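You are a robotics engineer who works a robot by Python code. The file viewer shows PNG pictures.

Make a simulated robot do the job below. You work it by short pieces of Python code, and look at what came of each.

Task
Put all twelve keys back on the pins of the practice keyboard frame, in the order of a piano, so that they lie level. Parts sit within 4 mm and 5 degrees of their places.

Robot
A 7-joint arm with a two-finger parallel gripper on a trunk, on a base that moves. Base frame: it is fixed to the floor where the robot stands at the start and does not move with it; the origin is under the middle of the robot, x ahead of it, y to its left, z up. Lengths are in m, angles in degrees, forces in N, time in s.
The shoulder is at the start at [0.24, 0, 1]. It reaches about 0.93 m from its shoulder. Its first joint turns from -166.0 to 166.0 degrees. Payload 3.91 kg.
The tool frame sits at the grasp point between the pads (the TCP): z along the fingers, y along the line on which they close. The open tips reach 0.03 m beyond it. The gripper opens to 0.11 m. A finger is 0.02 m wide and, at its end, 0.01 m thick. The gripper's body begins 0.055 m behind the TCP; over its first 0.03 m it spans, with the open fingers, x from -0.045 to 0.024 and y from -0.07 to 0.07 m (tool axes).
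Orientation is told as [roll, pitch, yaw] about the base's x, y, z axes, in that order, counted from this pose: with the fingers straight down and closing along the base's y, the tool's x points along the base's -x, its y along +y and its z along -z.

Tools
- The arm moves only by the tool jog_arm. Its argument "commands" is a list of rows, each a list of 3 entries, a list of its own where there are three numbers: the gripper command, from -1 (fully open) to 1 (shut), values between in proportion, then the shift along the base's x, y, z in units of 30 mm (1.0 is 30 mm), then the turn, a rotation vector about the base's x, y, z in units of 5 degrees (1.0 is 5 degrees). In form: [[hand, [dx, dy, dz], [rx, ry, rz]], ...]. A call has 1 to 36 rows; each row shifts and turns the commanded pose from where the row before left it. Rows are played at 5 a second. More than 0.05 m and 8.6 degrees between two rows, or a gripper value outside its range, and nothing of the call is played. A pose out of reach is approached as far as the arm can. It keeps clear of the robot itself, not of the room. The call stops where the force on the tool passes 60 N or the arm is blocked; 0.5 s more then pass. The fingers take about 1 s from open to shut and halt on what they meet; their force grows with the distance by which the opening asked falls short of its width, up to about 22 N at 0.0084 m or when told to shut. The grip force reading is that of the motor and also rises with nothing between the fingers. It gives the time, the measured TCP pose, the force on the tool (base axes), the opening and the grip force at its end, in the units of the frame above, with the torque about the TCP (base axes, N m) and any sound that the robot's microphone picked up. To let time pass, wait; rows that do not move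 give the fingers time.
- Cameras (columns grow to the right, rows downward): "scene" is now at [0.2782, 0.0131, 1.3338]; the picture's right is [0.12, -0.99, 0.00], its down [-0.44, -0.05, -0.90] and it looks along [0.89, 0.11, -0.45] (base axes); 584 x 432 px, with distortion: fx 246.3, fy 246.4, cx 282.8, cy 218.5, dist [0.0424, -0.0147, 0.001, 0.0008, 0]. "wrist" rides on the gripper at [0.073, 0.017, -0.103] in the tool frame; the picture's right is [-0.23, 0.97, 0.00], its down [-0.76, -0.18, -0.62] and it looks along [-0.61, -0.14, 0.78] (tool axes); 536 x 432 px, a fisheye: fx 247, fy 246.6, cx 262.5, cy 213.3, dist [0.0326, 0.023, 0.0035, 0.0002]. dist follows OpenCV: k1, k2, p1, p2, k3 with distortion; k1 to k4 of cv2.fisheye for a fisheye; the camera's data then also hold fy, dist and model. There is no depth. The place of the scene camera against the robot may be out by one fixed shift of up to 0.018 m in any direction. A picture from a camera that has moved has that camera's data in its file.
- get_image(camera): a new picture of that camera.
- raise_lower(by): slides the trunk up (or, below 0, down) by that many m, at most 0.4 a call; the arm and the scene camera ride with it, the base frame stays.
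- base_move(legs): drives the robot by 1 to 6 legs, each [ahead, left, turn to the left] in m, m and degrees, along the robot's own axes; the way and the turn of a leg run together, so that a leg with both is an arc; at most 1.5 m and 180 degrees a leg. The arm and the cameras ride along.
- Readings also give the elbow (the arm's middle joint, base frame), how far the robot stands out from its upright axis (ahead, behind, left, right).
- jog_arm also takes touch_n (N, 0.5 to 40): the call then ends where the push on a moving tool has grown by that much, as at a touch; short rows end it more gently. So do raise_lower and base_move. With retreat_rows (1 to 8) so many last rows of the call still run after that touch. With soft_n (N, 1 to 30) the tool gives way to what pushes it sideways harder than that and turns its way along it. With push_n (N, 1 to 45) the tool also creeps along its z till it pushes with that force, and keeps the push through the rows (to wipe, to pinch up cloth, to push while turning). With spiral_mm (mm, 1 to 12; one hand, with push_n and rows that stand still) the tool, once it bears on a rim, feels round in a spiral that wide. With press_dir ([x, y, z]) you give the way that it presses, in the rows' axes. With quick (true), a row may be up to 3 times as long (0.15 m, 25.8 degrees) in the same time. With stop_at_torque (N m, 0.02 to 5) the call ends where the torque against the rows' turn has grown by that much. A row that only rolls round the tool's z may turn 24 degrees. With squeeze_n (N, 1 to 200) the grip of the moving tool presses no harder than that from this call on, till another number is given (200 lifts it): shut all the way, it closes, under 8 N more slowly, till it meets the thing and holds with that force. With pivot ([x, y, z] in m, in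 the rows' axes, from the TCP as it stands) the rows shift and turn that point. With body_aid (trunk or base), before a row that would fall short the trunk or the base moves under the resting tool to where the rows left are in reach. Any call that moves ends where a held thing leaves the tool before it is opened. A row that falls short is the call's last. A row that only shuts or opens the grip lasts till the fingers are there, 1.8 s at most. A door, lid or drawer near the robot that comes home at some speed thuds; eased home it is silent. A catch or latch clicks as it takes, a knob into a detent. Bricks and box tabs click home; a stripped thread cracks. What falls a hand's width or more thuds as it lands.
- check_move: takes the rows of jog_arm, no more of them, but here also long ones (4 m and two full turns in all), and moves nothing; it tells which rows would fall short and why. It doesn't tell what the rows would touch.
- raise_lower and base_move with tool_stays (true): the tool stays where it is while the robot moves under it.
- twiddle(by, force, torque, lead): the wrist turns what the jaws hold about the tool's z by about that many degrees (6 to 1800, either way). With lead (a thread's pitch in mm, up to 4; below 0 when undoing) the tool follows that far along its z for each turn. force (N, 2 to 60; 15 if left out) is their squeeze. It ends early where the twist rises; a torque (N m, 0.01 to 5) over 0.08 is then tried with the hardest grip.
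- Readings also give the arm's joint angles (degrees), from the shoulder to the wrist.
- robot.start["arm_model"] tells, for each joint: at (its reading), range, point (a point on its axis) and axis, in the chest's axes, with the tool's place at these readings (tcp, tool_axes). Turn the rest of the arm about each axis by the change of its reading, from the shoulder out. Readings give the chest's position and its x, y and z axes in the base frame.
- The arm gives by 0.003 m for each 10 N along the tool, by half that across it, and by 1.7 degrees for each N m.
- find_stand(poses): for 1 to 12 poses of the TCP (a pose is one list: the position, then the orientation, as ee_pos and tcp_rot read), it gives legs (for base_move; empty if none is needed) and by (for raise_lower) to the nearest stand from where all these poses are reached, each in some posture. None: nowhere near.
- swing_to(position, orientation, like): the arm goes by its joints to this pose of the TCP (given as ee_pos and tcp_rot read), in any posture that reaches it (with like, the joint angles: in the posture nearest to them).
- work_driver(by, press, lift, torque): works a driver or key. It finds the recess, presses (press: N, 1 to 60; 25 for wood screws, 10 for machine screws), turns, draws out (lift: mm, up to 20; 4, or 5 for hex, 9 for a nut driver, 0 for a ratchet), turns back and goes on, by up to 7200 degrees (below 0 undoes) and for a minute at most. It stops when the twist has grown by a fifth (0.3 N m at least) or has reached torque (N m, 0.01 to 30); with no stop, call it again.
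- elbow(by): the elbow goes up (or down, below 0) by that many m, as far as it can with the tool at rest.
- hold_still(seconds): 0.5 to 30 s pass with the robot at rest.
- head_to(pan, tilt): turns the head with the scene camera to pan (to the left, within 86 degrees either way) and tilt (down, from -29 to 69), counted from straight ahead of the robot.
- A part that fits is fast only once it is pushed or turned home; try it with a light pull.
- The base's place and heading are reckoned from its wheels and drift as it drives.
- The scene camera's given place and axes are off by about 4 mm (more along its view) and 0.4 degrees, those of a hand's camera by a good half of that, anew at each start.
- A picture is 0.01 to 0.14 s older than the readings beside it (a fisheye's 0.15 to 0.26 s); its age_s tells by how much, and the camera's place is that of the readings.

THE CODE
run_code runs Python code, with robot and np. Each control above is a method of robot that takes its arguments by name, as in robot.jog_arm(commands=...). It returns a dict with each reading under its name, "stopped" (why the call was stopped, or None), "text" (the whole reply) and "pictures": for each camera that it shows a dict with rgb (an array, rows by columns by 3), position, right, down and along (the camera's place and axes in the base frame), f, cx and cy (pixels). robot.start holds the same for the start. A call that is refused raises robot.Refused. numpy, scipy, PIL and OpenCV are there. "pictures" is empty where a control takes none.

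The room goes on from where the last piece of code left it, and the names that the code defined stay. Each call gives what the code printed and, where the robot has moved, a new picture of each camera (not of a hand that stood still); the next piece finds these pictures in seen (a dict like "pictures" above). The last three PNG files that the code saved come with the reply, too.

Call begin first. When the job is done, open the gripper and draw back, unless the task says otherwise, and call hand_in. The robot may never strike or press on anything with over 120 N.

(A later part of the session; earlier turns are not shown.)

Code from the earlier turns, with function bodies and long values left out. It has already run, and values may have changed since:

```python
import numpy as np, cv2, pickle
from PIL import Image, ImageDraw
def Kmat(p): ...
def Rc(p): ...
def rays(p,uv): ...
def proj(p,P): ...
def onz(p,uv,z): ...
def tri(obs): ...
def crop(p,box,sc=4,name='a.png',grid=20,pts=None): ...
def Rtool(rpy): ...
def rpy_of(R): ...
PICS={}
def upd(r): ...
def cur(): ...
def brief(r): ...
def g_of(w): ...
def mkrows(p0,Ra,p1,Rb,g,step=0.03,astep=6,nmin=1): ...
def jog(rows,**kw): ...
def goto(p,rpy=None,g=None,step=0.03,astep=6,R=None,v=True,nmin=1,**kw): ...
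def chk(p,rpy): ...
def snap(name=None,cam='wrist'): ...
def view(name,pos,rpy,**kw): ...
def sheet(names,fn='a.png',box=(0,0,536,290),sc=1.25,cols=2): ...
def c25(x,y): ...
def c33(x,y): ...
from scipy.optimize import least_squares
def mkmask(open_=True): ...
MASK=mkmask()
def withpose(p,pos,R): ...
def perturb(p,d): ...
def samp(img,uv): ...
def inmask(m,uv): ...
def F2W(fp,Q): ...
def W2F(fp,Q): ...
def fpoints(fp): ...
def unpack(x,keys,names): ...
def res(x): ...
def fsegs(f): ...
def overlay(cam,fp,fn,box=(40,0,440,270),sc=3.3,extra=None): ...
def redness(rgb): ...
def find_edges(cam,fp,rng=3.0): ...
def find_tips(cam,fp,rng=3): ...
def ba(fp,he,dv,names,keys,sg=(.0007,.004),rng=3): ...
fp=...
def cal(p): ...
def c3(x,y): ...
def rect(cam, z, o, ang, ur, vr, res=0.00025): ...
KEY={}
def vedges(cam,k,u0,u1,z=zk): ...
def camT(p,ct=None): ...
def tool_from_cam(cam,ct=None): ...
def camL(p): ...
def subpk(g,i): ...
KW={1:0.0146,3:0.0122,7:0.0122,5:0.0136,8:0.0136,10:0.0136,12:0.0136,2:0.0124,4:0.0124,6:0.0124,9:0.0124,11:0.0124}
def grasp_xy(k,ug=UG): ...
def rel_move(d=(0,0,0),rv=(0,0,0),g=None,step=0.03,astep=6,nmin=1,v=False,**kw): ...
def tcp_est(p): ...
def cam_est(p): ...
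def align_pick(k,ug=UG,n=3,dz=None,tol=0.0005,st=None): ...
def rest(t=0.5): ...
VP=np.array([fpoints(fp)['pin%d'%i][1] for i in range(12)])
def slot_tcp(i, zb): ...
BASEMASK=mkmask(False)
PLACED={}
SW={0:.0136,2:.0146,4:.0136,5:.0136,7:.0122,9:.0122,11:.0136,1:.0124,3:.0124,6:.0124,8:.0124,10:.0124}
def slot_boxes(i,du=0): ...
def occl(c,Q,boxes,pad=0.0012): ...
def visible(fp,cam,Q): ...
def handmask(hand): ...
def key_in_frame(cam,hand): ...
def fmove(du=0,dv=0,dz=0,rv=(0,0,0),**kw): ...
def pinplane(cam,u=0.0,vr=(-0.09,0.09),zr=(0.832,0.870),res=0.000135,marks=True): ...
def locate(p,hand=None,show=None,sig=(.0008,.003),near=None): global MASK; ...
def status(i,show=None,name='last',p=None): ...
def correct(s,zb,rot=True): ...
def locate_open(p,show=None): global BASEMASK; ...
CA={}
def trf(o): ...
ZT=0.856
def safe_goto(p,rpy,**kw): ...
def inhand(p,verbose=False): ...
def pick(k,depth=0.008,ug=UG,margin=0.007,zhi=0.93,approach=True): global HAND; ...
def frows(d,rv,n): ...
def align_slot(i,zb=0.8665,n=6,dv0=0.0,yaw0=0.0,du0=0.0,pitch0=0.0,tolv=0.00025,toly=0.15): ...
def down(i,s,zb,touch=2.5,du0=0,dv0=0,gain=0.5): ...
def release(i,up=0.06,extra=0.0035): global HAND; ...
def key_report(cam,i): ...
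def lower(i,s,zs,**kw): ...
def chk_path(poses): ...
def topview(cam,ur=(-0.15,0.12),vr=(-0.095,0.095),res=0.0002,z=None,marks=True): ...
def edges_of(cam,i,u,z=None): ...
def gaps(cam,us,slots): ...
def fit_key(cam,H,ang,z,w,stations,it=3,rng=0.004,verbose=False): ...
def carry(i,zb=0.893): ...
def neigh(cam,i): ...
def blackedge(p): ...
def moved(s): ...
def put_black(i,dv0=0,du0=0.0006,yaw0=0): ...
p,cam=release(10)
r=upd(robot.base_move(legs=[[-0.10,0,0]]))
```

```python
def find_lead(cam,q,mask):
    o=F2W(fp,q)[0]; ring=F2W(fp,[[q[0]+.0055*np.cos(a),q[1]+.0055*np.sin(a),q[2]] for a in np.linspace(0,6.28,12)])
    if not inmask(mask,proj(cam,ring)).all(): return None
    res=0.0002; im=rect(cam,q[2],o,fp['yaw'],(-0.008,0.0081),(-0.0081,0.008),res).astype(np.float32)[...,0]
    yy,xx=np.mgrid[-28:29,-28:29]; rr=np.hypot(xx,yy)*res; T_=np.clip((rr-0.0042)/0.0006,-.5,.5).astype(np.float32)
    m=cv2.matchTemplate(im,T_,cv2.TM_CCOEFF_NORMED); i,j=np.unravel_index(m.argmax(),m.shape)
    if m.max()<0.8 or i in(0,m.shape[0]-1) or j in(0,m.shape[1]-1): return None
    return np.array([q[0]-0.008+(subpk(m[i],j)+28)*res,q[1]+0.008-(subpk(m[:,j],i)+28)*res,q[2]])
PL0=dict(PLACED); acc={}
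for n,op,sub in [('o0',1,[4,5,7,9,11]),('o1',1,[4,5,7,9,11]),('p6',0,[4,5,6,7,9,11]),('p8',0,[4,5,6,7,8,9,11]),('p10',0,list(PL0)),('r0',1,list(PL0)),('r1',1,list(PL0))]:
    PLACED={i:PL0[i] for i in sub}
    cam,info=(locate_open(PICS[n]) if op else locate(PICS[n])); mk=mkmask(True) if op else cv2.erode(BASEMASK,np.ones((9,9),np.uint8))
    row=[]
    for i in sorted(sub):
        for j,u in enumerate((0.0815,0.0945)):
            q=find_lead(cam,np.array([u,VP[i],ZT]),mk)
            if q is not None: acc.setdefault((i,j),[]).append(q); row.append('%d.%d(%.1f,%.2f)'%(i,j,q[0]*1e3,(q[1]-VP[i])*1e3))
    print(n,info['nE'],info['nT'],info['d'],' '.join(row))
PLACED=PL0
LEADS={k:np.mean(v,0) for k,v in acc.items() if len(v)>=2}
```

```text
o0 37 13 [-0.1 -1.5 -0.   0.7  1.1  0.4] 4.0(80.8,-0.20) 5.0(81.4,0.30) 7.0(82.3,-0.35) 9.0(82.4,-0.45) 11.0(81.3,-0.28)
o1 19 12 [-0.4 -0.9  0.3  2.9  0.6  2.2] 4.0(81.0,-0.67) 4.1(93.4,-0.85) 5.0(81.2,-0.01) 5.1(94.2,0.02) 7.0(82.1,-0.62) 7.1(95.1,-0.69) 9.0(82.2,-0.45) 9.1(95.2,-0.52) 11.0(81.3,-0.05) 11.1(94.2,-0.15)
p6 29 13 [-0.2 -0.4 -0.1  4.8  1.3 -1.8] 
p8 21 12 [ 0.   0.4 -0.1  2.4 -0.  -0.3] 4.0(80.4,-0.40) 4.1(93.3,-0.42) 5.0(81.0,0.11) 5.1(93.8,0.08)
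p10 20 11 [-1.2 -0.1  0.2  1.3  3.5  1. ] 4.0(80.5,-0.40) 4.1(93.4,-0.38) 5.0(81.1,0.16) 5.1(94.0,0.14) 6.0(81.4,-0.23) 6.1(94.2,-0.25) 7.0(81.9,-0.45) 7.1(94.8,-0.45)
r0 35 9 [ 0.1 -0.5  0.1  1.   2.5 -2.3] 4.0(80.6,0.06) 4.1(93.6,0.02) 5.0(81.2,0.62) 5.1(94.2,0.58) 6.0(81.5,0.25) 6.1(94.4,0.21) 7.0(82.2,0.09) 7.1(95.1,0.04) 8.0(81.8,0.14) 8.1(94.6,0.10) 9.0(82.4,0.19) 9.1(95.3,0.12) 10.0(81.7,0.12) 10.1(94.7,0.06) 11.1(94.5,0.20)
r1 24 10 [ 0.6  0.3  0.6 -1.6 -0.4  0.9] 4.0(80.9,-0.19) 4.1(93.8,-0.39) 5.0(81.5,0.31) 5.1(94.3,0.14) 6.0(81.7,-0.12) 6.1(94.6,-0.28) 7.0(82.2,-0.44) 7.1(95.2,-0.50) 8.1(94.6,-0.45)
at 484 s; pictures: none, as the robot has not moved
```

```python
def locate(p,hand=None,show=None,sig=(.0008,.003),near=None):
    global MASK
    MASK=handmask(hand); c0=cam_est(p); d=np.zeros(6); S=fsegs(fp); D=fpoints(fp); mk=cv2.erode(MASK,np.ones((5,5),np.uint8))
    for rng in (3.5,2.5,2.5):
        cam=perturb(c0,d); E=find_edges(cam,fp,rng); Tp=find_tips(cam,fp,rng)
        Ld=[(Q,find_lead(cam,Q,mk)) for Q in LEADS.values()]; Ld=[(F2W(fp,Q)[0],proj(cam,F2W(fp,q))[0]) for Q,q in Ld if q is not None]
        QE=F2W(fp,[np.array(S[k][0])*(1-t)+np.array(S[k][1])*t for k,t,_,_ in E]) if E else None
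        QT=F2W(fp,[D[k] for k,_ in Tp]) if Tp else None
        sT=np.array([0.25+(0 if near is None else abs(D[k][1]-VP[near])*4)+(0.3 if k[:3]=='pin' and int(k[3:]) in PLACED else 0) for k,_ in Tp])[:,None]
        def res(d):
            cam=perturb(c0,d); r=[d/np.array([sig[0]]*3+[sig[1]]*3)]
            if E: r.append(((proj(cam,QE)-np.array([e[2] for e in E]))*np.array([e[3] for e in E])).sum(1)/2.0)
            if Tp: r.append(((proj(cam,QT)-np.array([u for _,u in Tp]))/sT).ravel())
            if Ld: r.append(((proj(cam,[a for a,b in Ld])-np.array([b for a,b in Ld]))/0.6).ravel())
            return np.concatenate(r)
        sol=least_squares(res,d,x_scale=.001,loss='soft_l1',f_scale=1.5); d=sol.x
    cam=perturb(c0,d)
    if show: overlay(cam,fp,show)
    tres={k:np.round(W2F(fp,onz(cam,u,D[k][2]))[0][:2]*1000-np.array(D[k][:2])*1000,2).tolist() for k,u in Tp}
    return cam,dict(nE=len(E),nT=len(Tp)+100*len(Ld),d=(d*1000).round(1),tres=tres)
for n in('r0','r1'): print(locate_open(PICS[n])[1])
for k in (1,2,6,8):
    g=grasp_xy(k); a=KEY[k]['ang']
    print(k,'direct',chk_path([([*g,0.93],[0,0,a]),([*g,0.845],[0,0,a])])[1][:130])
    if a<0: print(k,'via',chk_path([([0.95,0.04,0.94],[0,0,135]),([*g,0.93],[0,0,a]),([*g,0.845],[0,0,a])])[1][:130])
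```

```text
{'nE': 35, 'nT': 1209, 'd': array([ 0.3, -0.5, -0. ,  0.7,  0.8, -1.7]), 'tres': {'pin0': [-0.16, -0.33], 'pin1': [0.05, -0.05], 'pin2': [0.06, -0.05], 'pin3': [0.06, -0.05], 'pin5': [0.07, -0.06], 'pin6': [-0.09, -0.0], 'pin7': [-0.18, -0.31], 'b0': [-0.03, 0.1], 'b1': [-0.03, 0.11]}}
{'nE': 23, 'nT': 910, 'd': array([ 0.6,  0.4,  0.6, -0.5,  0.2,  0.5]), 'tres': {'pin0': [0.06, 0.05], 'pin1': [0.04, -0.07], 'pin2': [0.07, 0.05], 'pin3': [-0.2, -0.0], 'pin5': [-0.82, -0.19], 'pin6': [-0.13, -0.17], 'pin7': [-0.08, -0.04], 'pin8': [-0.27, -0.12], 'pin9': [-0.03, 0.11], 'pin11': [1.99, 0.92]}}
1 direct would fall short: row 6, 7, 8 (row 6: joint 2, 7 at its end (1 is at the shoulder); short by 0.019 m and 5.0 degrees; another post
1 via every row is in reach
2 direct every row is in reach
6 direct every row is in reach
6 via would fall short: row 14, 15, 16 (row 14: joint 6, 7 at its end (1 is at the shoulder); short by 0.011 m and 17.0 degrees; another
8 direct every row is in reach
8 via would fall short: row 13, 14, 15, 16 (row 13: joint 6, 7 at its end (1 is at the shoulder); short by 0.007 m and 6.0 degrees; anot
at 484 s; pictures: scene, wrist
```

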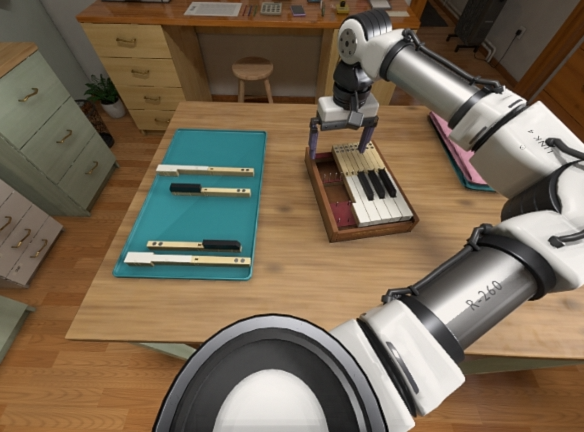

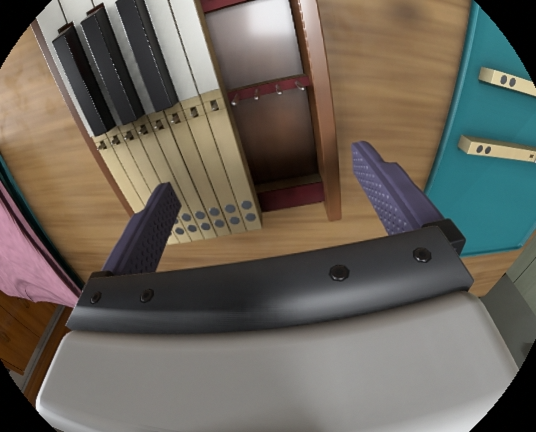

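```python
rel_move((0,0,0.025))
safe_goto([0.95,0.04,0.94],[0,0,135],g=g_of(KW[1]+0.007))
p=pick(1,depth=0.007); crop(p,(150,0,400,270),3,'b.png')
```

```text
align 1 d [  0.44  -2.26 -13.21] rv [-0.02  0.13 -0.29] score 0.93 w 14.48 z 0.8732
align 1 d [0.45 0.04 0.66] rv [-0.    0.09 -0.26] score 0.93 w 14.4 z 0.8593
at depth 6.8 [ -0.08  -0.02 -92.32]
width 0.0135 22.5 zin -0.0232
  inhand H [-23.85   0.29] Hc [-23.85   0.46] ang 0.30 score 0.91 w 14.41
t 506.0 pos [0.8236, 0.0794, 0.9343] rot [-0.1, 0.0, -92.3] F [0.6, -0.4, 0.0] M [-0.01, -0.01, 0.03] w 0.0135 ff 21.7 | stop: None
    q [39.4, 95.4, -63.7, 139.8, 114.2, -102.2, -163.5] elb [0.8771, -0.2658, 1.0518] chest [0.4807, -0.064, 1.0004] []
  inhand H [-23.65   0.27] Hc [-23.65  -0.09] ang -0.37 score 0.89 w 14.65
at 506 s; pictures: scene, wrist, b.png
```

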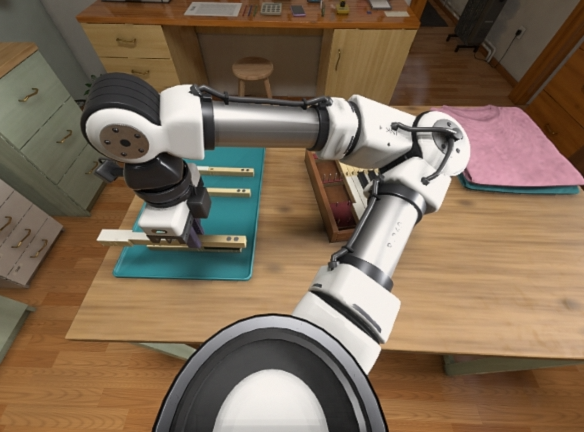

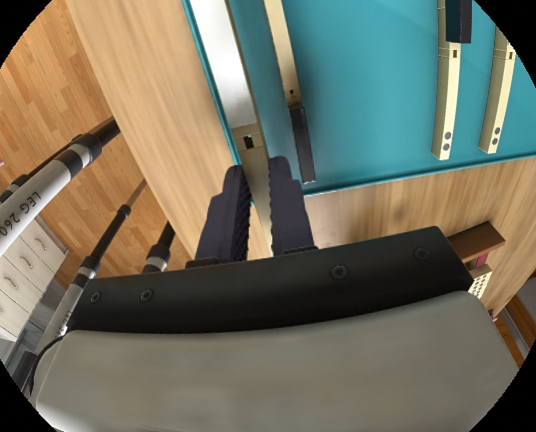

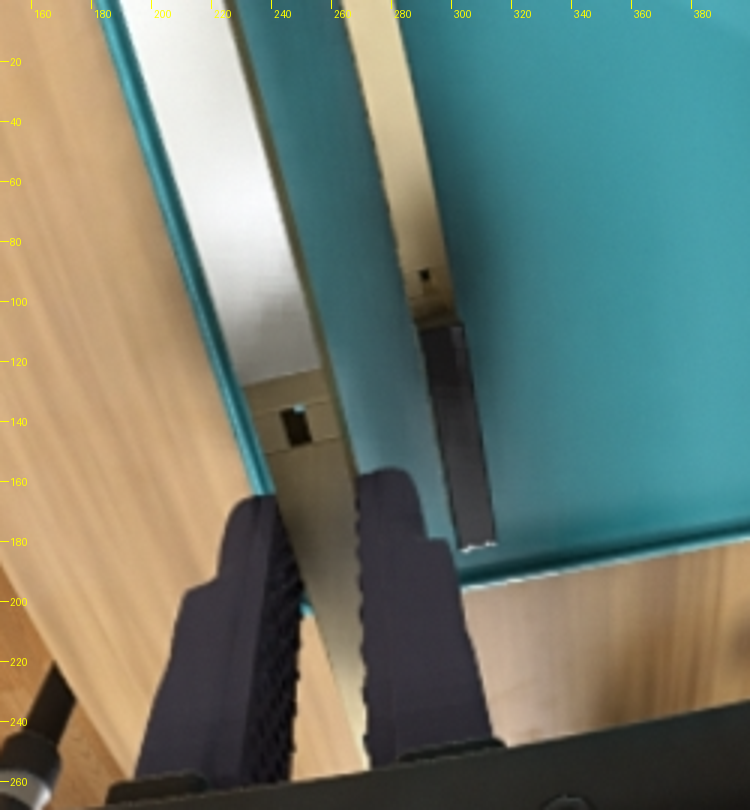

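```python
safe_goto([0.97,0.04,0.94],[0,0,135],step=0.025,astep=5)
carry(2); s=align_slot(2,dv0=0.0001,du0=-0.0001,toly=0.12,n=8)
print([ (u,np.round((np.array(edges_of(s['cam'],4,u))-VP[4]-[.0068,-.0068])*1e3,2)) for u in(-0.06,-0.03,0.008,0.07,0.1)])
if abs(s['dv']-0.0001)<0.0004 and abs(s['yaw'])<0.2:
    s=lower(2,s,(0.859,0.851,0.841),dv0=0.0001,du0=-0.0001)
overlay(s['cam'],fp,'a.png'); sc=snap('sc','scene'); crop(sc,(290,125,440,275),6,'b.png')
```

```text
inhand H [-24.07   0.27] Hc [-24.07   0.17] ang -0.01 score 0.93 w 14.65
  inhand H [-24.23   0.33] Hc [-24.23   0.24] ang -0.02 score 0.93 w 14.60
  zin -0.0228
slot 2 hole du -0.53 dv 0.49 zb 0.8809 | front dv -0.07 yaw 0.27 roll -0.02 pitch 0.21 | nE 10 nT 408 [ 1.2  0.1 -0.1 -0.5  1.4 -0.1]
slot 2 hole du -0.02 dv 0.17 zb 0.8664 | front dv 0.35 yaw -0.09 roll -0.16 pitch 0.28 | nE 9 nT 407 [-0.6 -0.4 -0.1  1.1 -0.7 -0.3]
aligned True {'pin0': [-0.07, -0.01], 'pin1': [0.08, 0.09], 'pin4': [-0.12, -0.12]}
[(-0.06, array([0.1, 0.3])), (-0.03, array([0. , 0.2])), (0.008, array([0.05, 0.65])), (0.07, array([-0.65, -1.75])), (0.1, array([-0.55,  0.15]))]
slot 2 hole du 0.03 dv 0.02 zb 0.8592 | front dv 0.18 yaw -0.08 roll -0.12 pitch 0.29 | nE 9 nT 406 [-0.4 -0.2 -0.7  0.9 -0.5 -0.3]
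  inhand H [-24.24   0.33] Hc [-24.24   0.2 ] ang -0.06 score 0.93 w 14.64
  F [-0.6, -0.1, -1.0] M [0.01, -0.05, 0.0]
slot 2 hole du 0.39 dv 0.49 zb 0.8506 | front dv 0.56 yaw -0.03 roll -0.05 pitch 0.17 | nE 9 nT 209 [ 0.6 -0.1 -0.3  0.4  1.4  0.5]
  inhand H [-24.1    0.33] Hc [-24.1    0.22] ang -0.05 score 0.91 w 14.64
  F [-0.6, 0.7, -0.7] M [0.0, 0.0, 0.01]
slot 2 hole du 0.50 dv 0.05 zb 0.8412 | front dv -0.08 yaw 0.06 roll -0.01 pitch 0.28 | nE 8 nT 11 [ 0.2  0.4 -0.3  1.4  1.9 -0.8]
  inhand H [-24.23   0.33] Hc [-24.23   0.23] ang -0.04 score 0.88 w 14.65
  F [0.3, -0.4, -0.2] M [0.0, 0.0, 0.02]
at 530 s; pictures: scene, wrist, a.png, b.png
```

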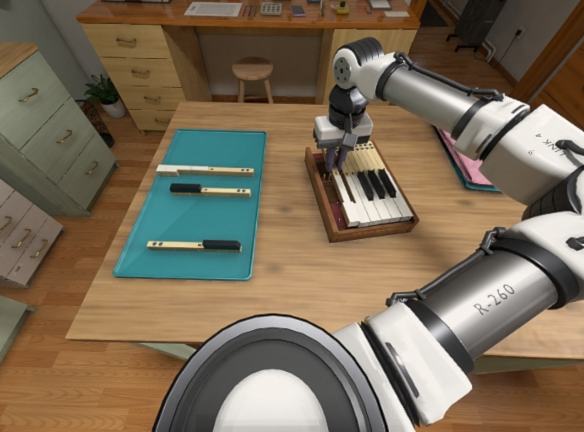

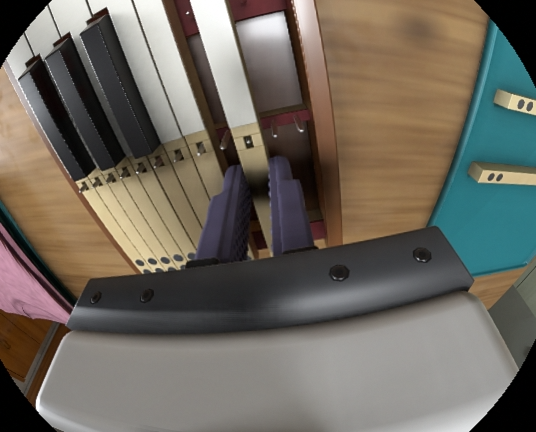

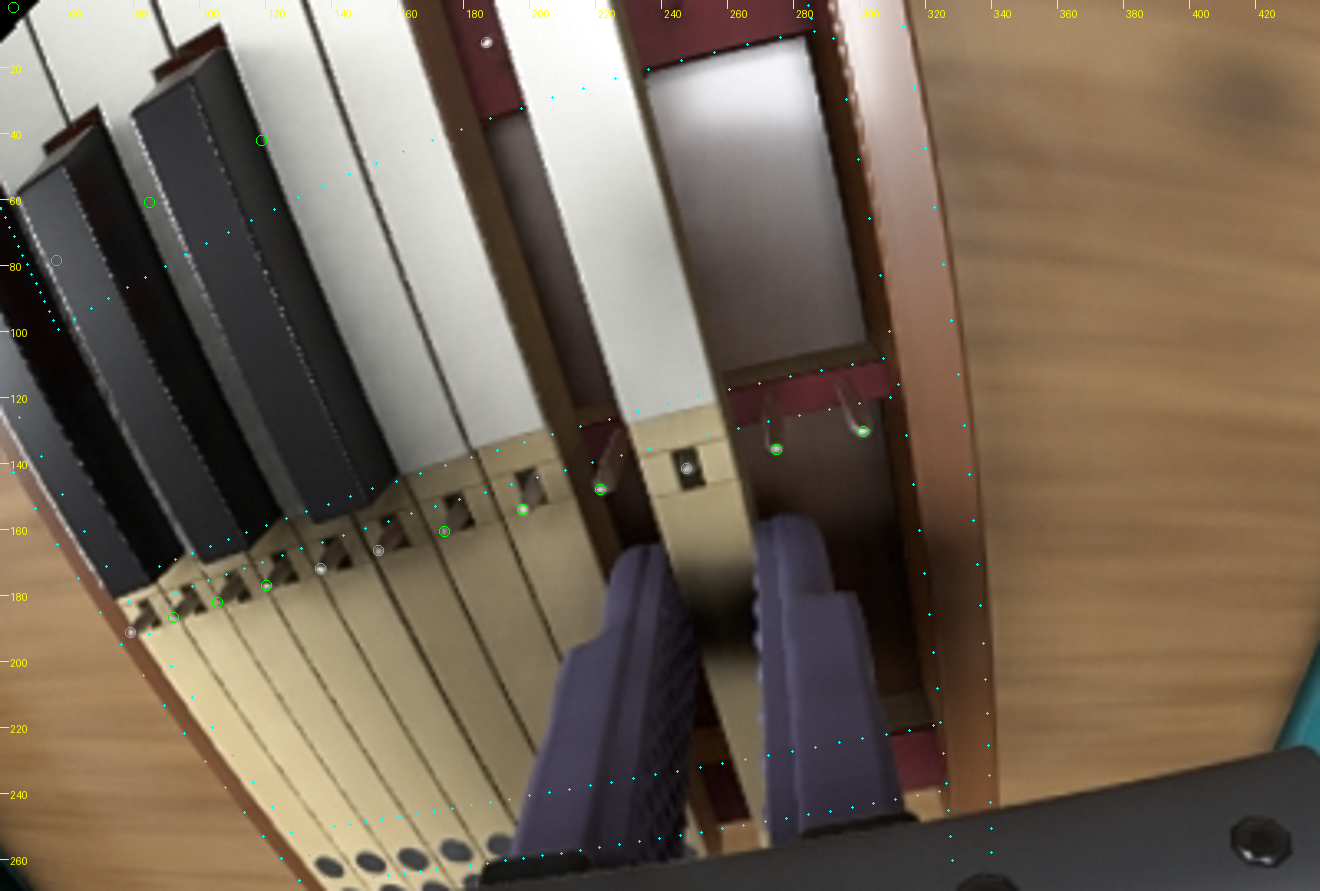

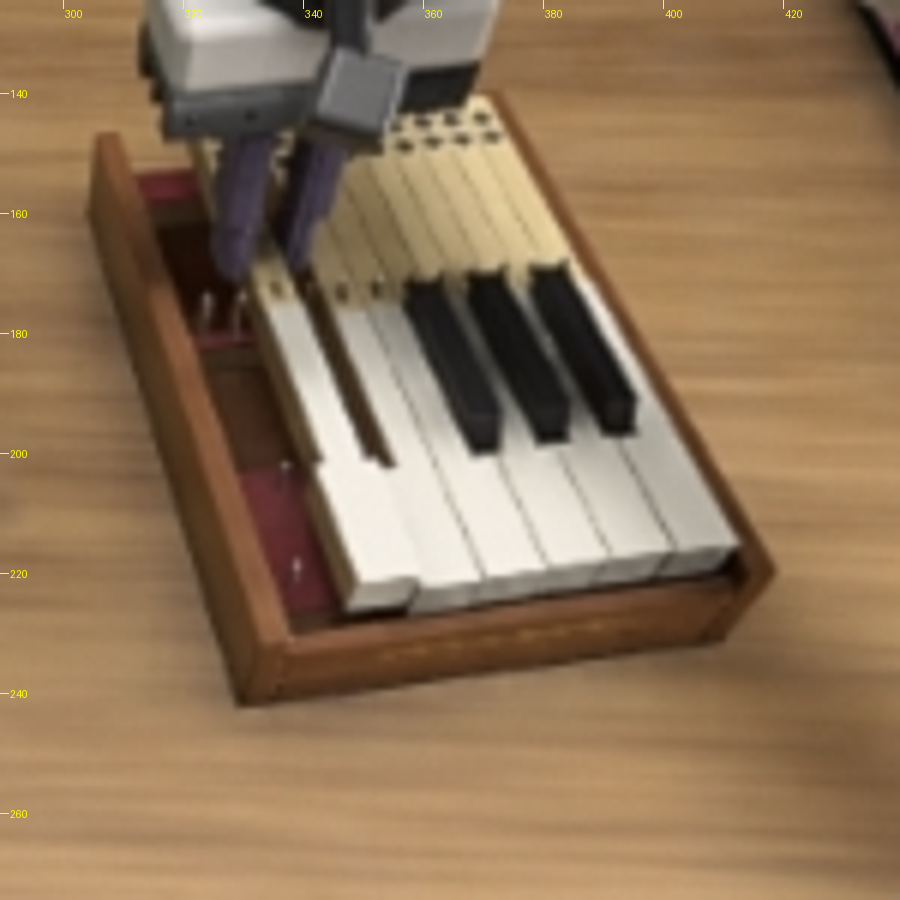

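```python
s=down(2,s,0.8360,touch=2.0,du0=-0.0001)
p,cam=release(2); key_report(cam,2).save('a.png')
p=pick(8,depth=0.005); crop(p,(150,0,400,270),3,'b.png')
```

```text
slot 2 hole du -0.03 dv 0.15 zb 0.8356 | front dv 0.01 yaw 0.07 roll -0.04 pitch 0.33 | nE 9 nT 10 [-0.1 -0.   0.4  2.   2.  -0.8]
  inhand H [-24.34   0.41] Hc [-24.34   0.24] ang -0.03 score 0.79 w 14.65
  F [0.2, 0.1, -1.0] M [0.02, -0.03, -0.01]
align 8 d [ -0.42  -1.62 -12.01] rv [-0.24  0.09  0.13] score 0.9 w 13.6 z 0.872
align 8 d [ 0.28 -0.44 -0.51] rv [-0.3   0.09  0.18] score 0.86 w 13.64 z 0.8605
at depth 5.4 [  0.07   0.25 -92.93]
width 0.0127 22.2 zin -0.0246
  inhand H [-24.11   0.16] Hc [-24.11   0.19] ang 0.18 score 0.76 w 13.56
t 552.7 pos [1.0832, 0.0877, 0.9372] rot [0.0, 0.3, -92.9] F [0.7, 0.4, -1.1] M [0.02, 0.01, 0.01] w 0.0127 ff 21.7 | stop: None
    q [32.1, 112.3, -89.7, 93.8, 112.3, -88.7, 154.3] elb [0.881, -0.2128, 1.1308] chest [0.4817, -0.0632, 0.9986] []
  inhand H [-23.96   0.17] Hc [-23.96   0.08] ang -0.02 score 0.86 w 13.57
at 553 s; pictures: scene, wrist, a.png, b.png
```

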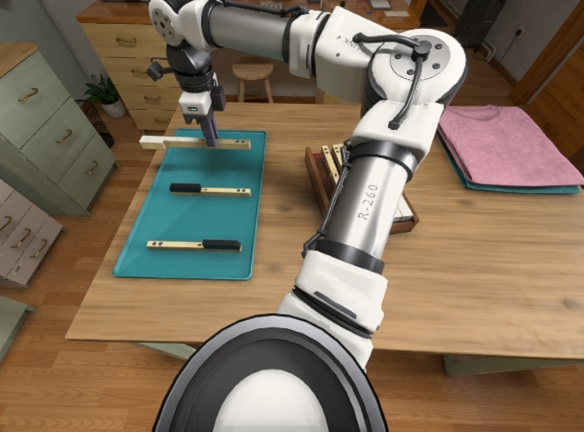

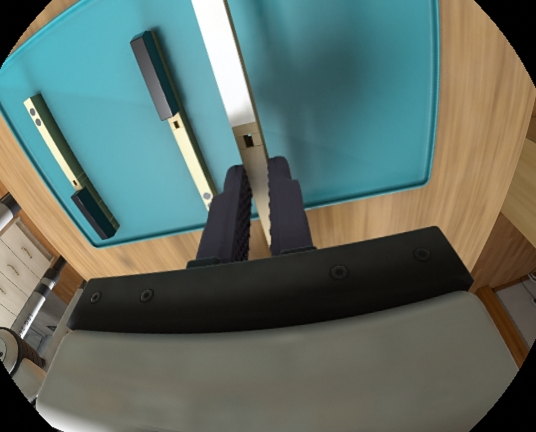

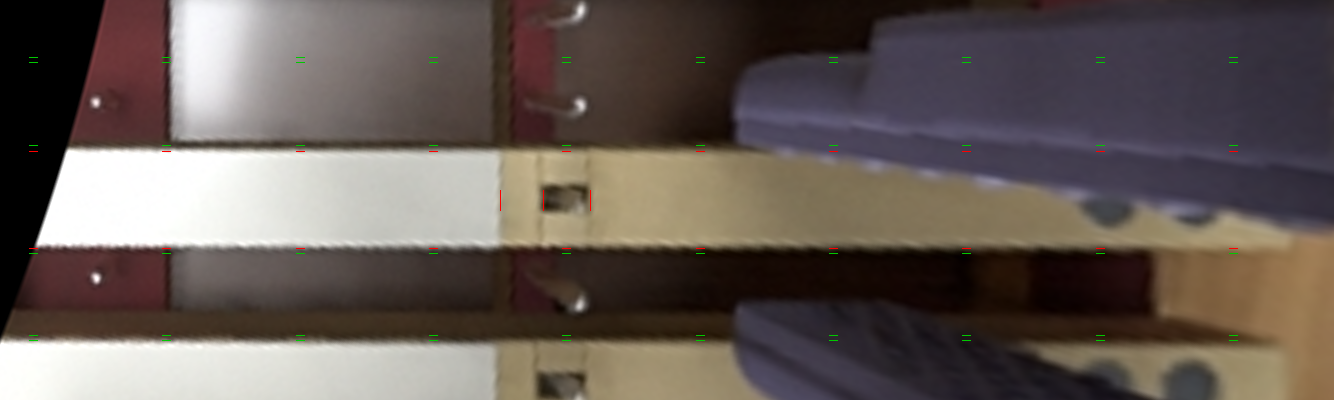

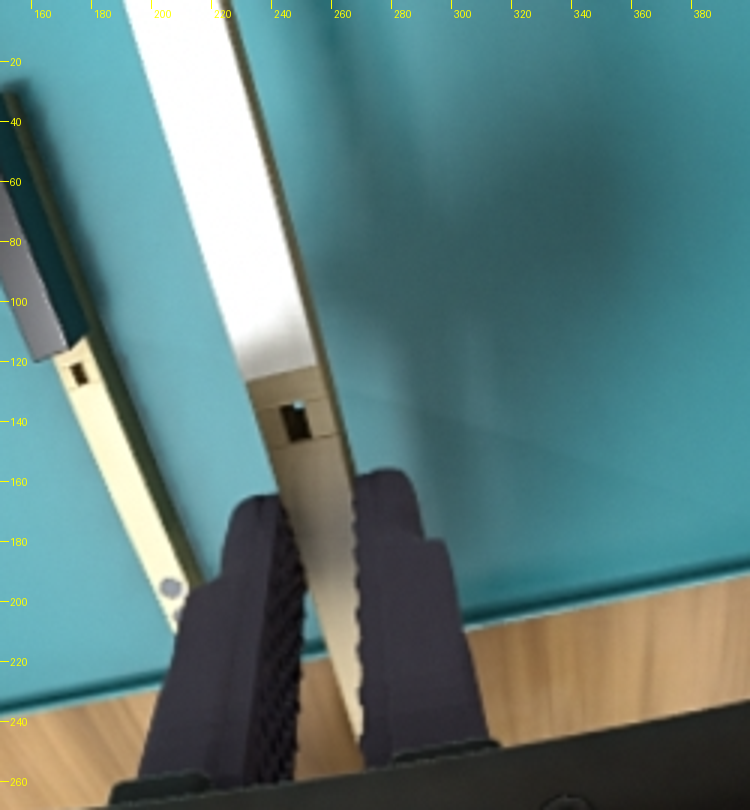

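```python
carry(0); s=align_slot(0,dv0=0.0001,du0=-0.0001,toly=0.12,n=8,zb=0.867)
print(s['info']['tres'])
for j in (2,4): print(j,[ (u,np.round((np.array(edges_of(s['cam'],j,u))-VP[j]-np.array([1,-1])*SW[j]/2)*1e3,2).tolist()) for u in(-0.07,-0.05,-0.03,0.008,0.07,0.1)])
overlay(s['cam'],fp,'a.png'); Image.fromarray(pinplane(s['cam'])).save('b.png')
```

```text
inhand H [-24.31   0.21] Hc [-24.31   0.13] ang 0.02 score 0.93 w 13.65
  inhand H [-24.54   0.31] Hc [-24.54   0.22] ang 0.02 score 0.93 w 13.58
  zin -0.024
slot 0 hole du 0.54 dv 1.54 zb 0.8814 | front dv 1.97 yaw -0.21 roll 0.09 pitch -0.13 | nE 1 nT 808 [ 0.6  0.  -0.1 -0.4 -0.1  1.4]
slot 0 hole du -0.89 dv -0.07 zb 0.8672 | front dv -0.35 yaw 0.13 roll 0.04 pitch -0.13 | nE 2 nT 809 [-0.  -0.1  0.9 -0.1  0.7 -0.3]
slot 0 hole du -0.03 dv 0.27 zb 0.8672 | front dv -0.02 yaw 0.14 roll 0.07 pitch -0.17 | nE 3 nT 808 [ 0.7 -0.3  0.7  0.2  1.1  1.6]
slot 0 hole du 0.12 dv 0.33 zb 0.8669 | front dv 0.44 yaw -0.05 roll 0.03 pitch -0.25 | nE 3 nT 810 [-0.1  0.5  0.9 -1.2  0.3 -0. ]
aligned True {'pin2': [0.03, -0.05]}
{'pin2': [0.03, -0.05], 'pin3': [-0.11, -0.01], 'pin4': [-0.06, -0.35], 'pin5': [0.02, -0.08], 'pin7': [-0.38, -0.25], 'pin8': [-0.07, -1.55], 'pin9': [-0.58, -0.84], 'pin10': [-0.36, -1.34], 'pin11': [-0.06, -0.37], 'b1': [0.1, 0.21]}
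2 [(-0.07, [0.35, 0.5]), (-0.05, [0.3, 0.4]), (-0.03, [0.25, 0.3]), (0.008, [0.3, 0.6]), (0.07, [-0.65, -0.6]), (0.1, [-0.1, -1.75])]
4 [(-0.07, [0.15, 0.4]), (-0.05, [-0.05, 0.25]), (-0.03, [-0.25, 0.1]), (0.008, [0.2, 0.6]), (0.07, [1.05, 0.15]), (0.1, [1.0, -0.6])]
at 565 s; pictures: scene, wrist, a.png, b.png
```

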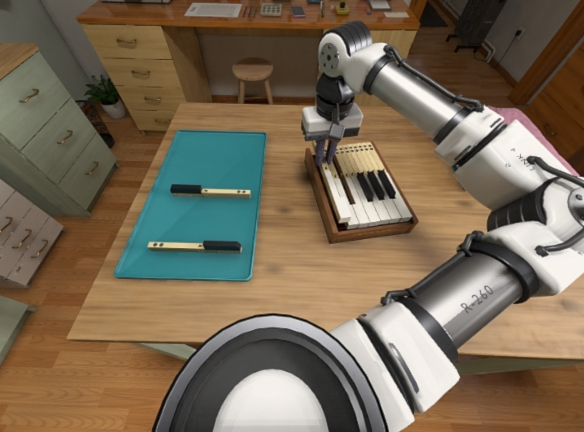

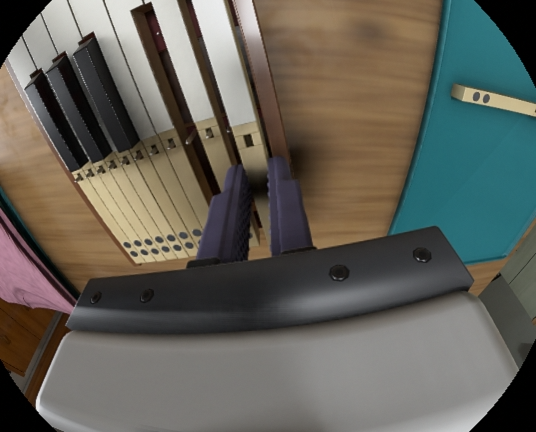

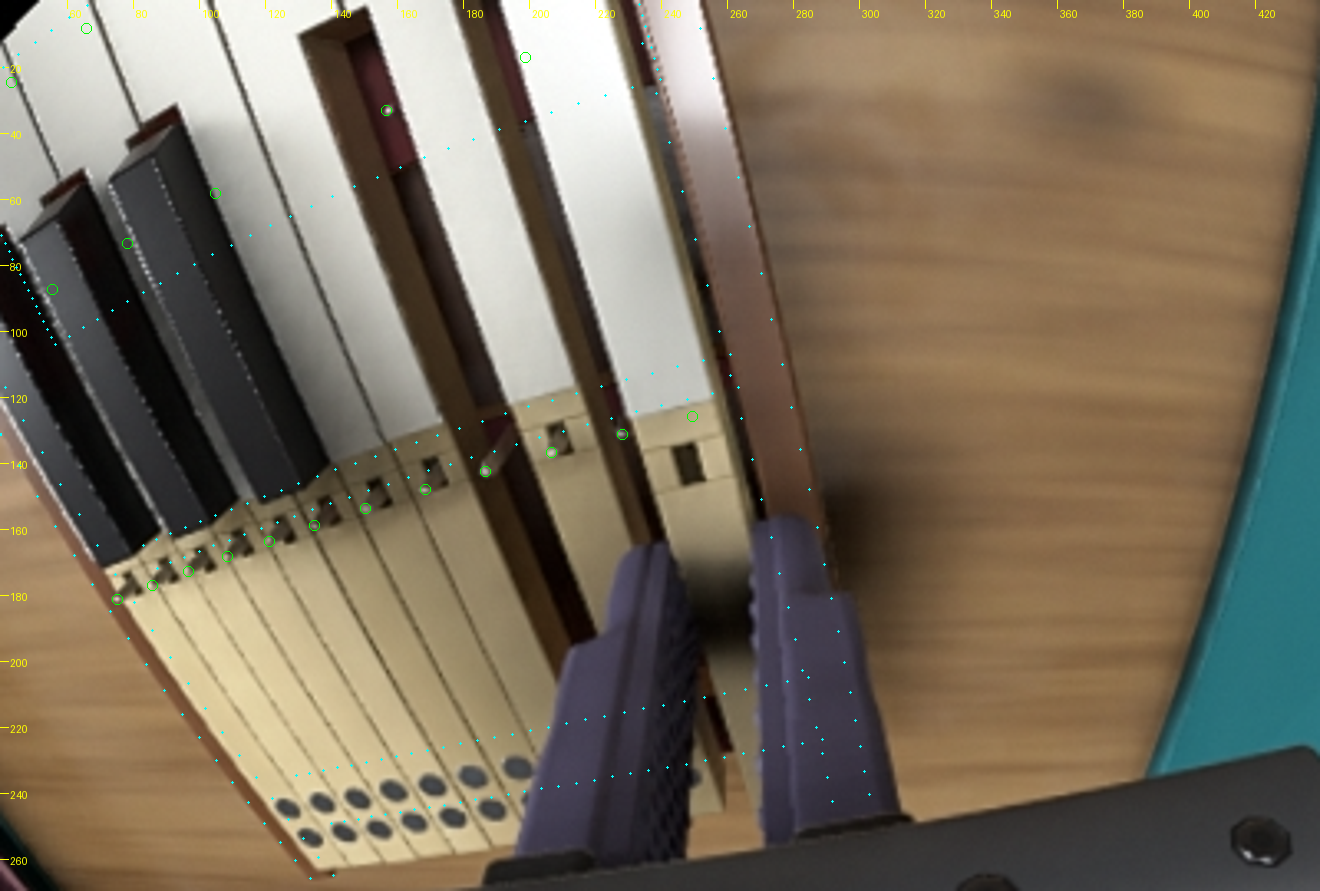

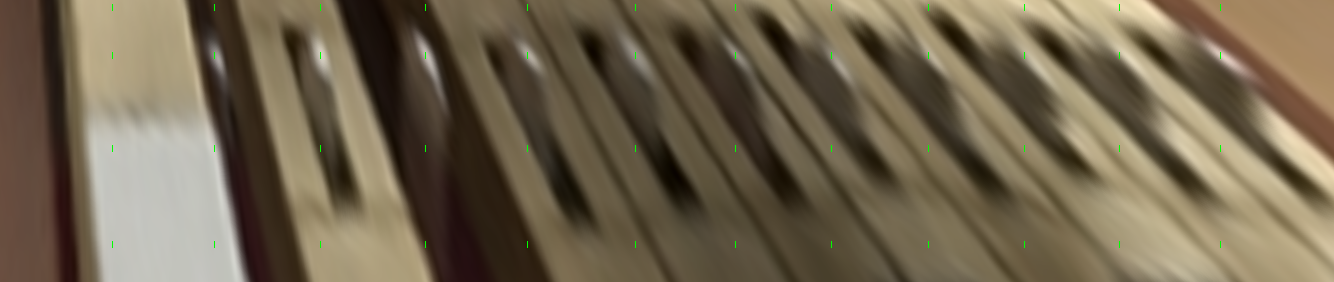

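```python
s=lower(0,s,(0.859,0.853,0.847,0.842,0.8385),dv0=0.0002,du0=-0.0001)
overlay(s['cam'],fp,'a.png'); sc=snap('sc','scene'); crop(sc,(290,125,440,275),6,'b.png')
```

```text
slot 0 hole du -0.18 dv -0.64 zb 0.8586 | front dv -0.49 yaw -0.07 roll -0.01 pitch -0.22 | nE 2 nT 809 [-0.1  0.4  0.1 -0.6 -0.4  0.1]
  inhand H [-24.54   0.32] Hc [-24.54   0.27] ang -0.00 score 0.93 w 13.59
  F [-0.1, -0.1, -0.4] M [0.0, 0.0, -0.04]
slot 0 hole du -0.08 dv 0.46 zb 0.8534 | front dv 0.46 yaw 0.00 roll 0.05 pitch -0.22 | nE 2 nT 410 [ 0.7 -0.1  0.5 -0.4  1.2  0.1]
  inhand H [-24.46   0.31] Hc [-24.46   0.28] ang -0.01 score 0.92 w 13.58
  F [0.3, 0.9, 0.3] M [0.02, 0.0, 0.0]
slot 0 hole du 0.14 dv 0.26 zb 0.8471 | front dv 0.36 yaw -0.05 roll 0.01 pitch -0.19 | nE 3 nT 410 [ 0.  -0.3 -0.2  0.3  0.  -0.2]
  inhand H [-24.55   0.31] Hc [-24.55   0.3 ] ang -0.00 score 0.90 w 13.61
  F [1.0, 0.4, -0.4] M [0.01, -0.02, -0.02]
slot 0 hole du 0.40 dv 0.39 zb 0.8420 | front dv 0.15 yaw 0.12 roll 0.05 pitch -0.15 | nE 2 nT 11 [ 0.   0.3  0.2  0.9  2.6 -1.8]
  inhand H [-24.54   0.31] Hc [-24.54   0.32] ang 0.00 score 0.89 w 13.64
  F [0.5, -1.1, -0.7] M [0.02, -0.02, 0.03]
slot 0 hole du -0.62 dv 0.43 zb 0.8388 | front dv -0.15 yaw 0.28 roll -0.07 pitch -0.03 | nE 4 nT 10 [ 0.2  0.3 -1.2  1.2  2.1 -3.1]
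  inhand H [-24.53   0.35] Hc [-24.53   0.32] ang 0.05 score 0.82 w 13.63
  F [-0.1, 0.3, -0.1] M [-0.02, 0.02, 0.07]
at 576 s; pictures: scene, wrist, a.png, b.png
```

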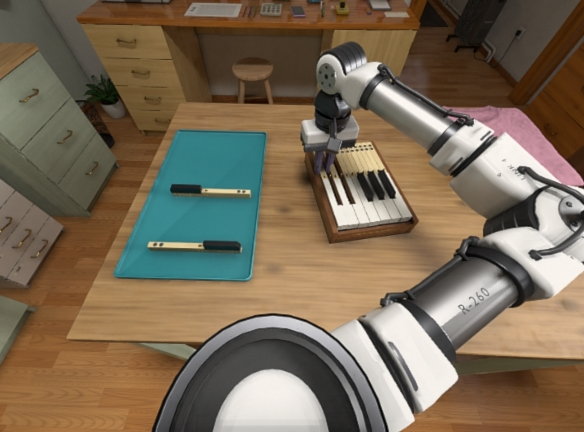

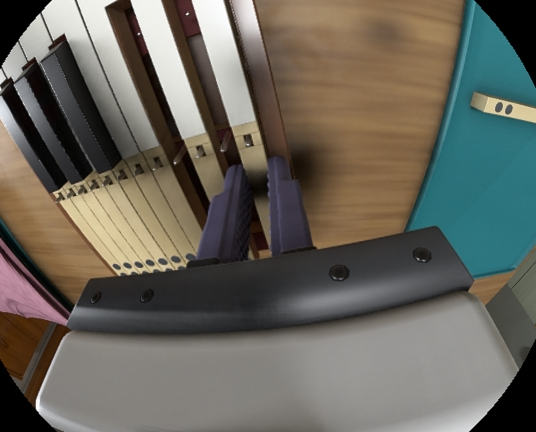

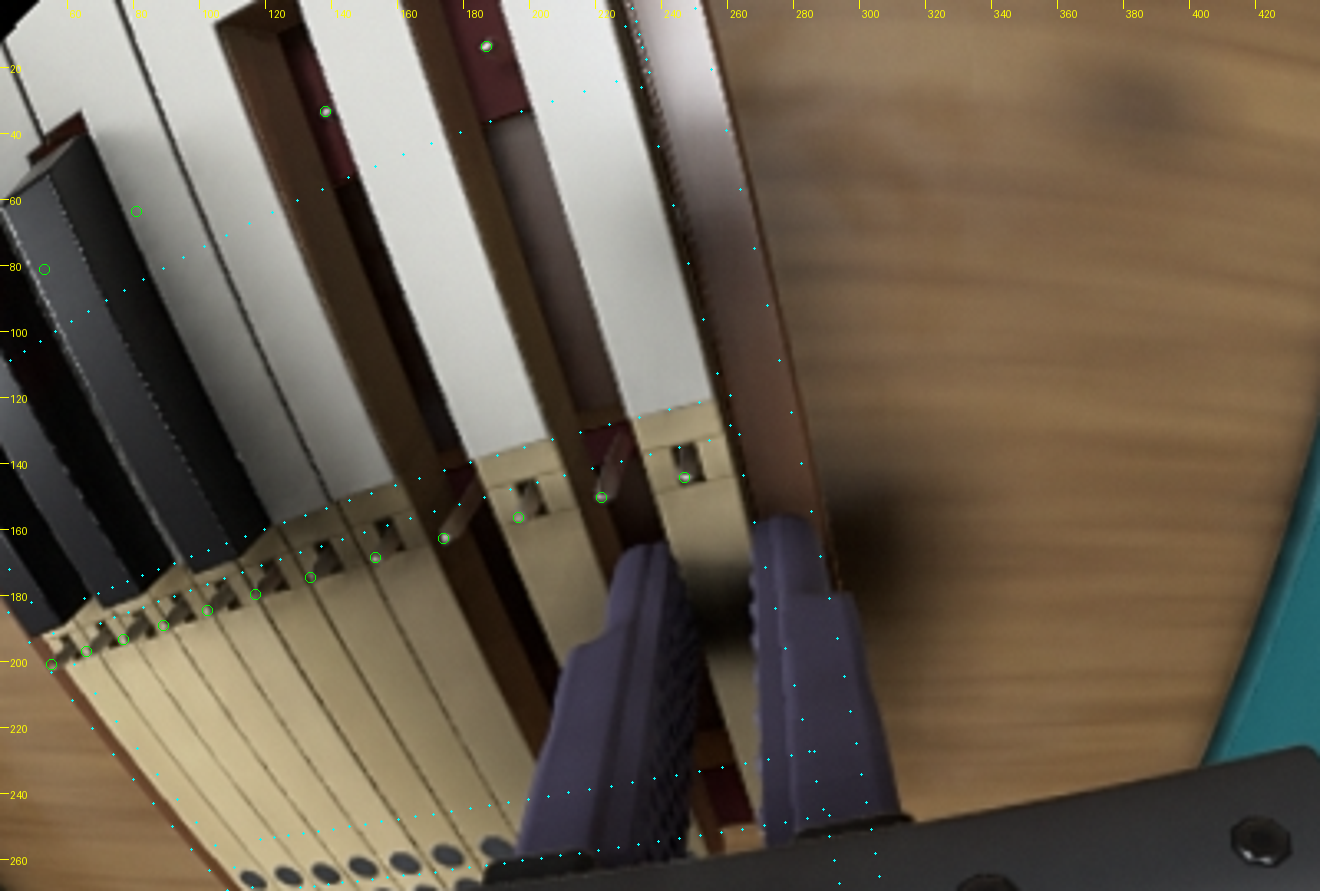

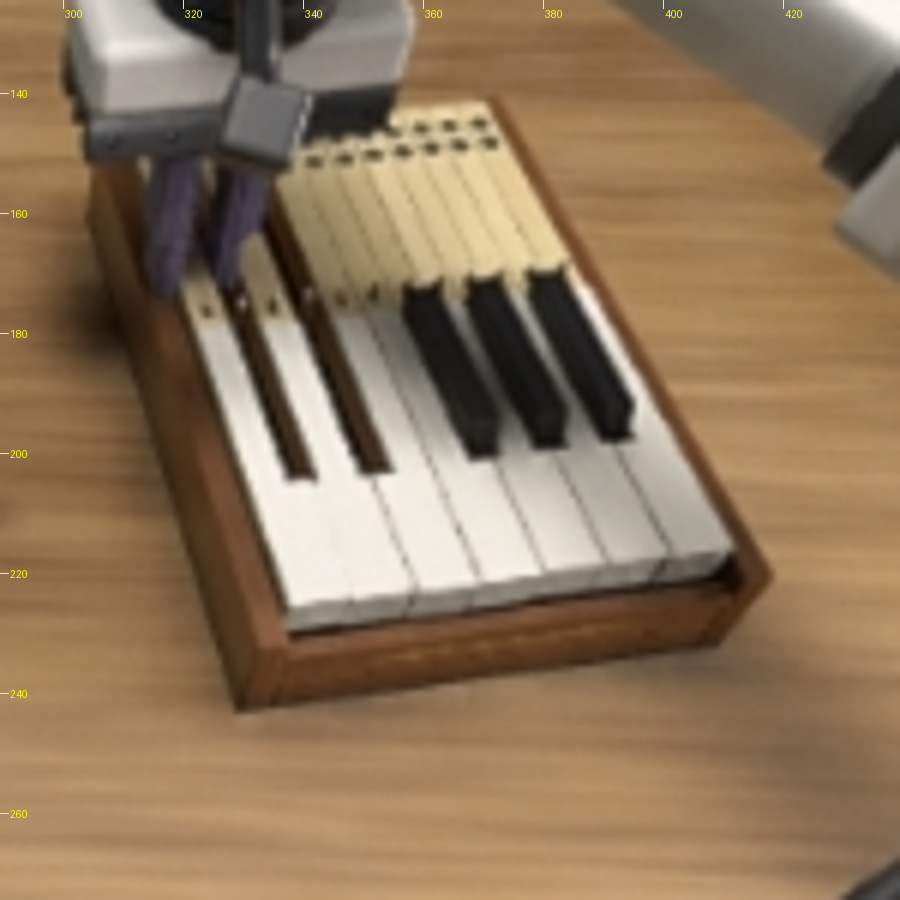

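```python
p,cam=release(0)
rel_move(g=-1,nmin=5)
view('o3',[1.10,-0.215,0.925],[0,0,9]); view('o2',[1.035,-0.22,0.925],[0,0,9])
new={}
for n in('o2','o3'):
    CA[n],info=locate_open(PICS[n]); print(info['nE'],info['nT'],info['d'])
    for i in (0,2):
        for j,u in enumerate((0.0812,0.0942)):
            q=find_lead(CA[n],np.array([u,VP[i],ZT]),mkmask(True))
            if q is not None: new.setdefault((i,j),[]).append(q); print(i,j,round(q[0]*1e3,1),round((q[1]-VP[i])*1e3,2))
LEADS.update({k:np.mean(v,0) for k,v in new.items()})
gaps(CA['o2'],[-0.082,-0.05,-0.015],[0,2,4]); gaps(CA['o3'],[-0.015,0.02,0.06,0.105],[0,2,4])
topview(CA['o2']).save('a.png'); topview(CA['o3']).save('b.png')
```

```text
o3 [1.1008, -0.2146, 0.9263] [0.1, 0.1, 8.8] [62.0, 98.3, -79.0, 90.5, 98.7, -100.8, 21.1] [0.7782, -0.3634, 1.057]
o2 [1.0334, -0.2199, 0.9242] [0.0, -0.2, 9.3] [71.9, 98.0, -76.9, 104.6, 101.3, -100.4, 25.2] [0.7231, -0.3944, 1.0563]
10 1210 [ 0.1 -0.   0.8  0.3  1.4 -1.5]
0 0 80.8 0.4
0 1 93.9 0.34
2 0 81.3 -0.51
2 1 94.3 -0.5
8 911 [-0.7 -1.2  1.   1.2  0.2 -0.8]
0 0 80.9 0.3
0 1 93.6 0.05
2 0 81.6 -0.77
2 1 94.2 -0.73
u -0.082 [0: 81.8..68.3 off 0.18] [2: 54.3..39.6 off 0.27] [4: 25.8..12.4 off 0.30]
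u -0.05 [0: 81.9..68.5 off 0.32] [2: 53.9..39.5 off 0.05] [4: 25.6..12.2 off 0.15]
u -0.015 [0: 81.9..68.4 off 0.27] [2: 53.8..39.2 off -0.17] [4: 25.4..12.1 off 0.00]
u -0.015 [0: 82.0..68.3 off 0.27] [2: 53.3..39.3 off -0.38] [4: 25.5..12.0 off -0.03]
u 0.02 [0: 81.4..68.0 off -0.17] [2: 53.3..39.0 off -0.52] [4: 25.4..12.1 off -0.03]
u 0.06 [0: 81.4..67.9 off -0.23] [2: 53.2..38.7 off -0.75] [4: 25.0..11.7 off -0.40]
u 0.105 [0: 81.6..67.9 off -0.13] [2: 52.4..38.3 off -1.33] [4: 24.5..11.6 off -0.75]
at 588 s; pictures: scene, wrist, a.png, b.png
```

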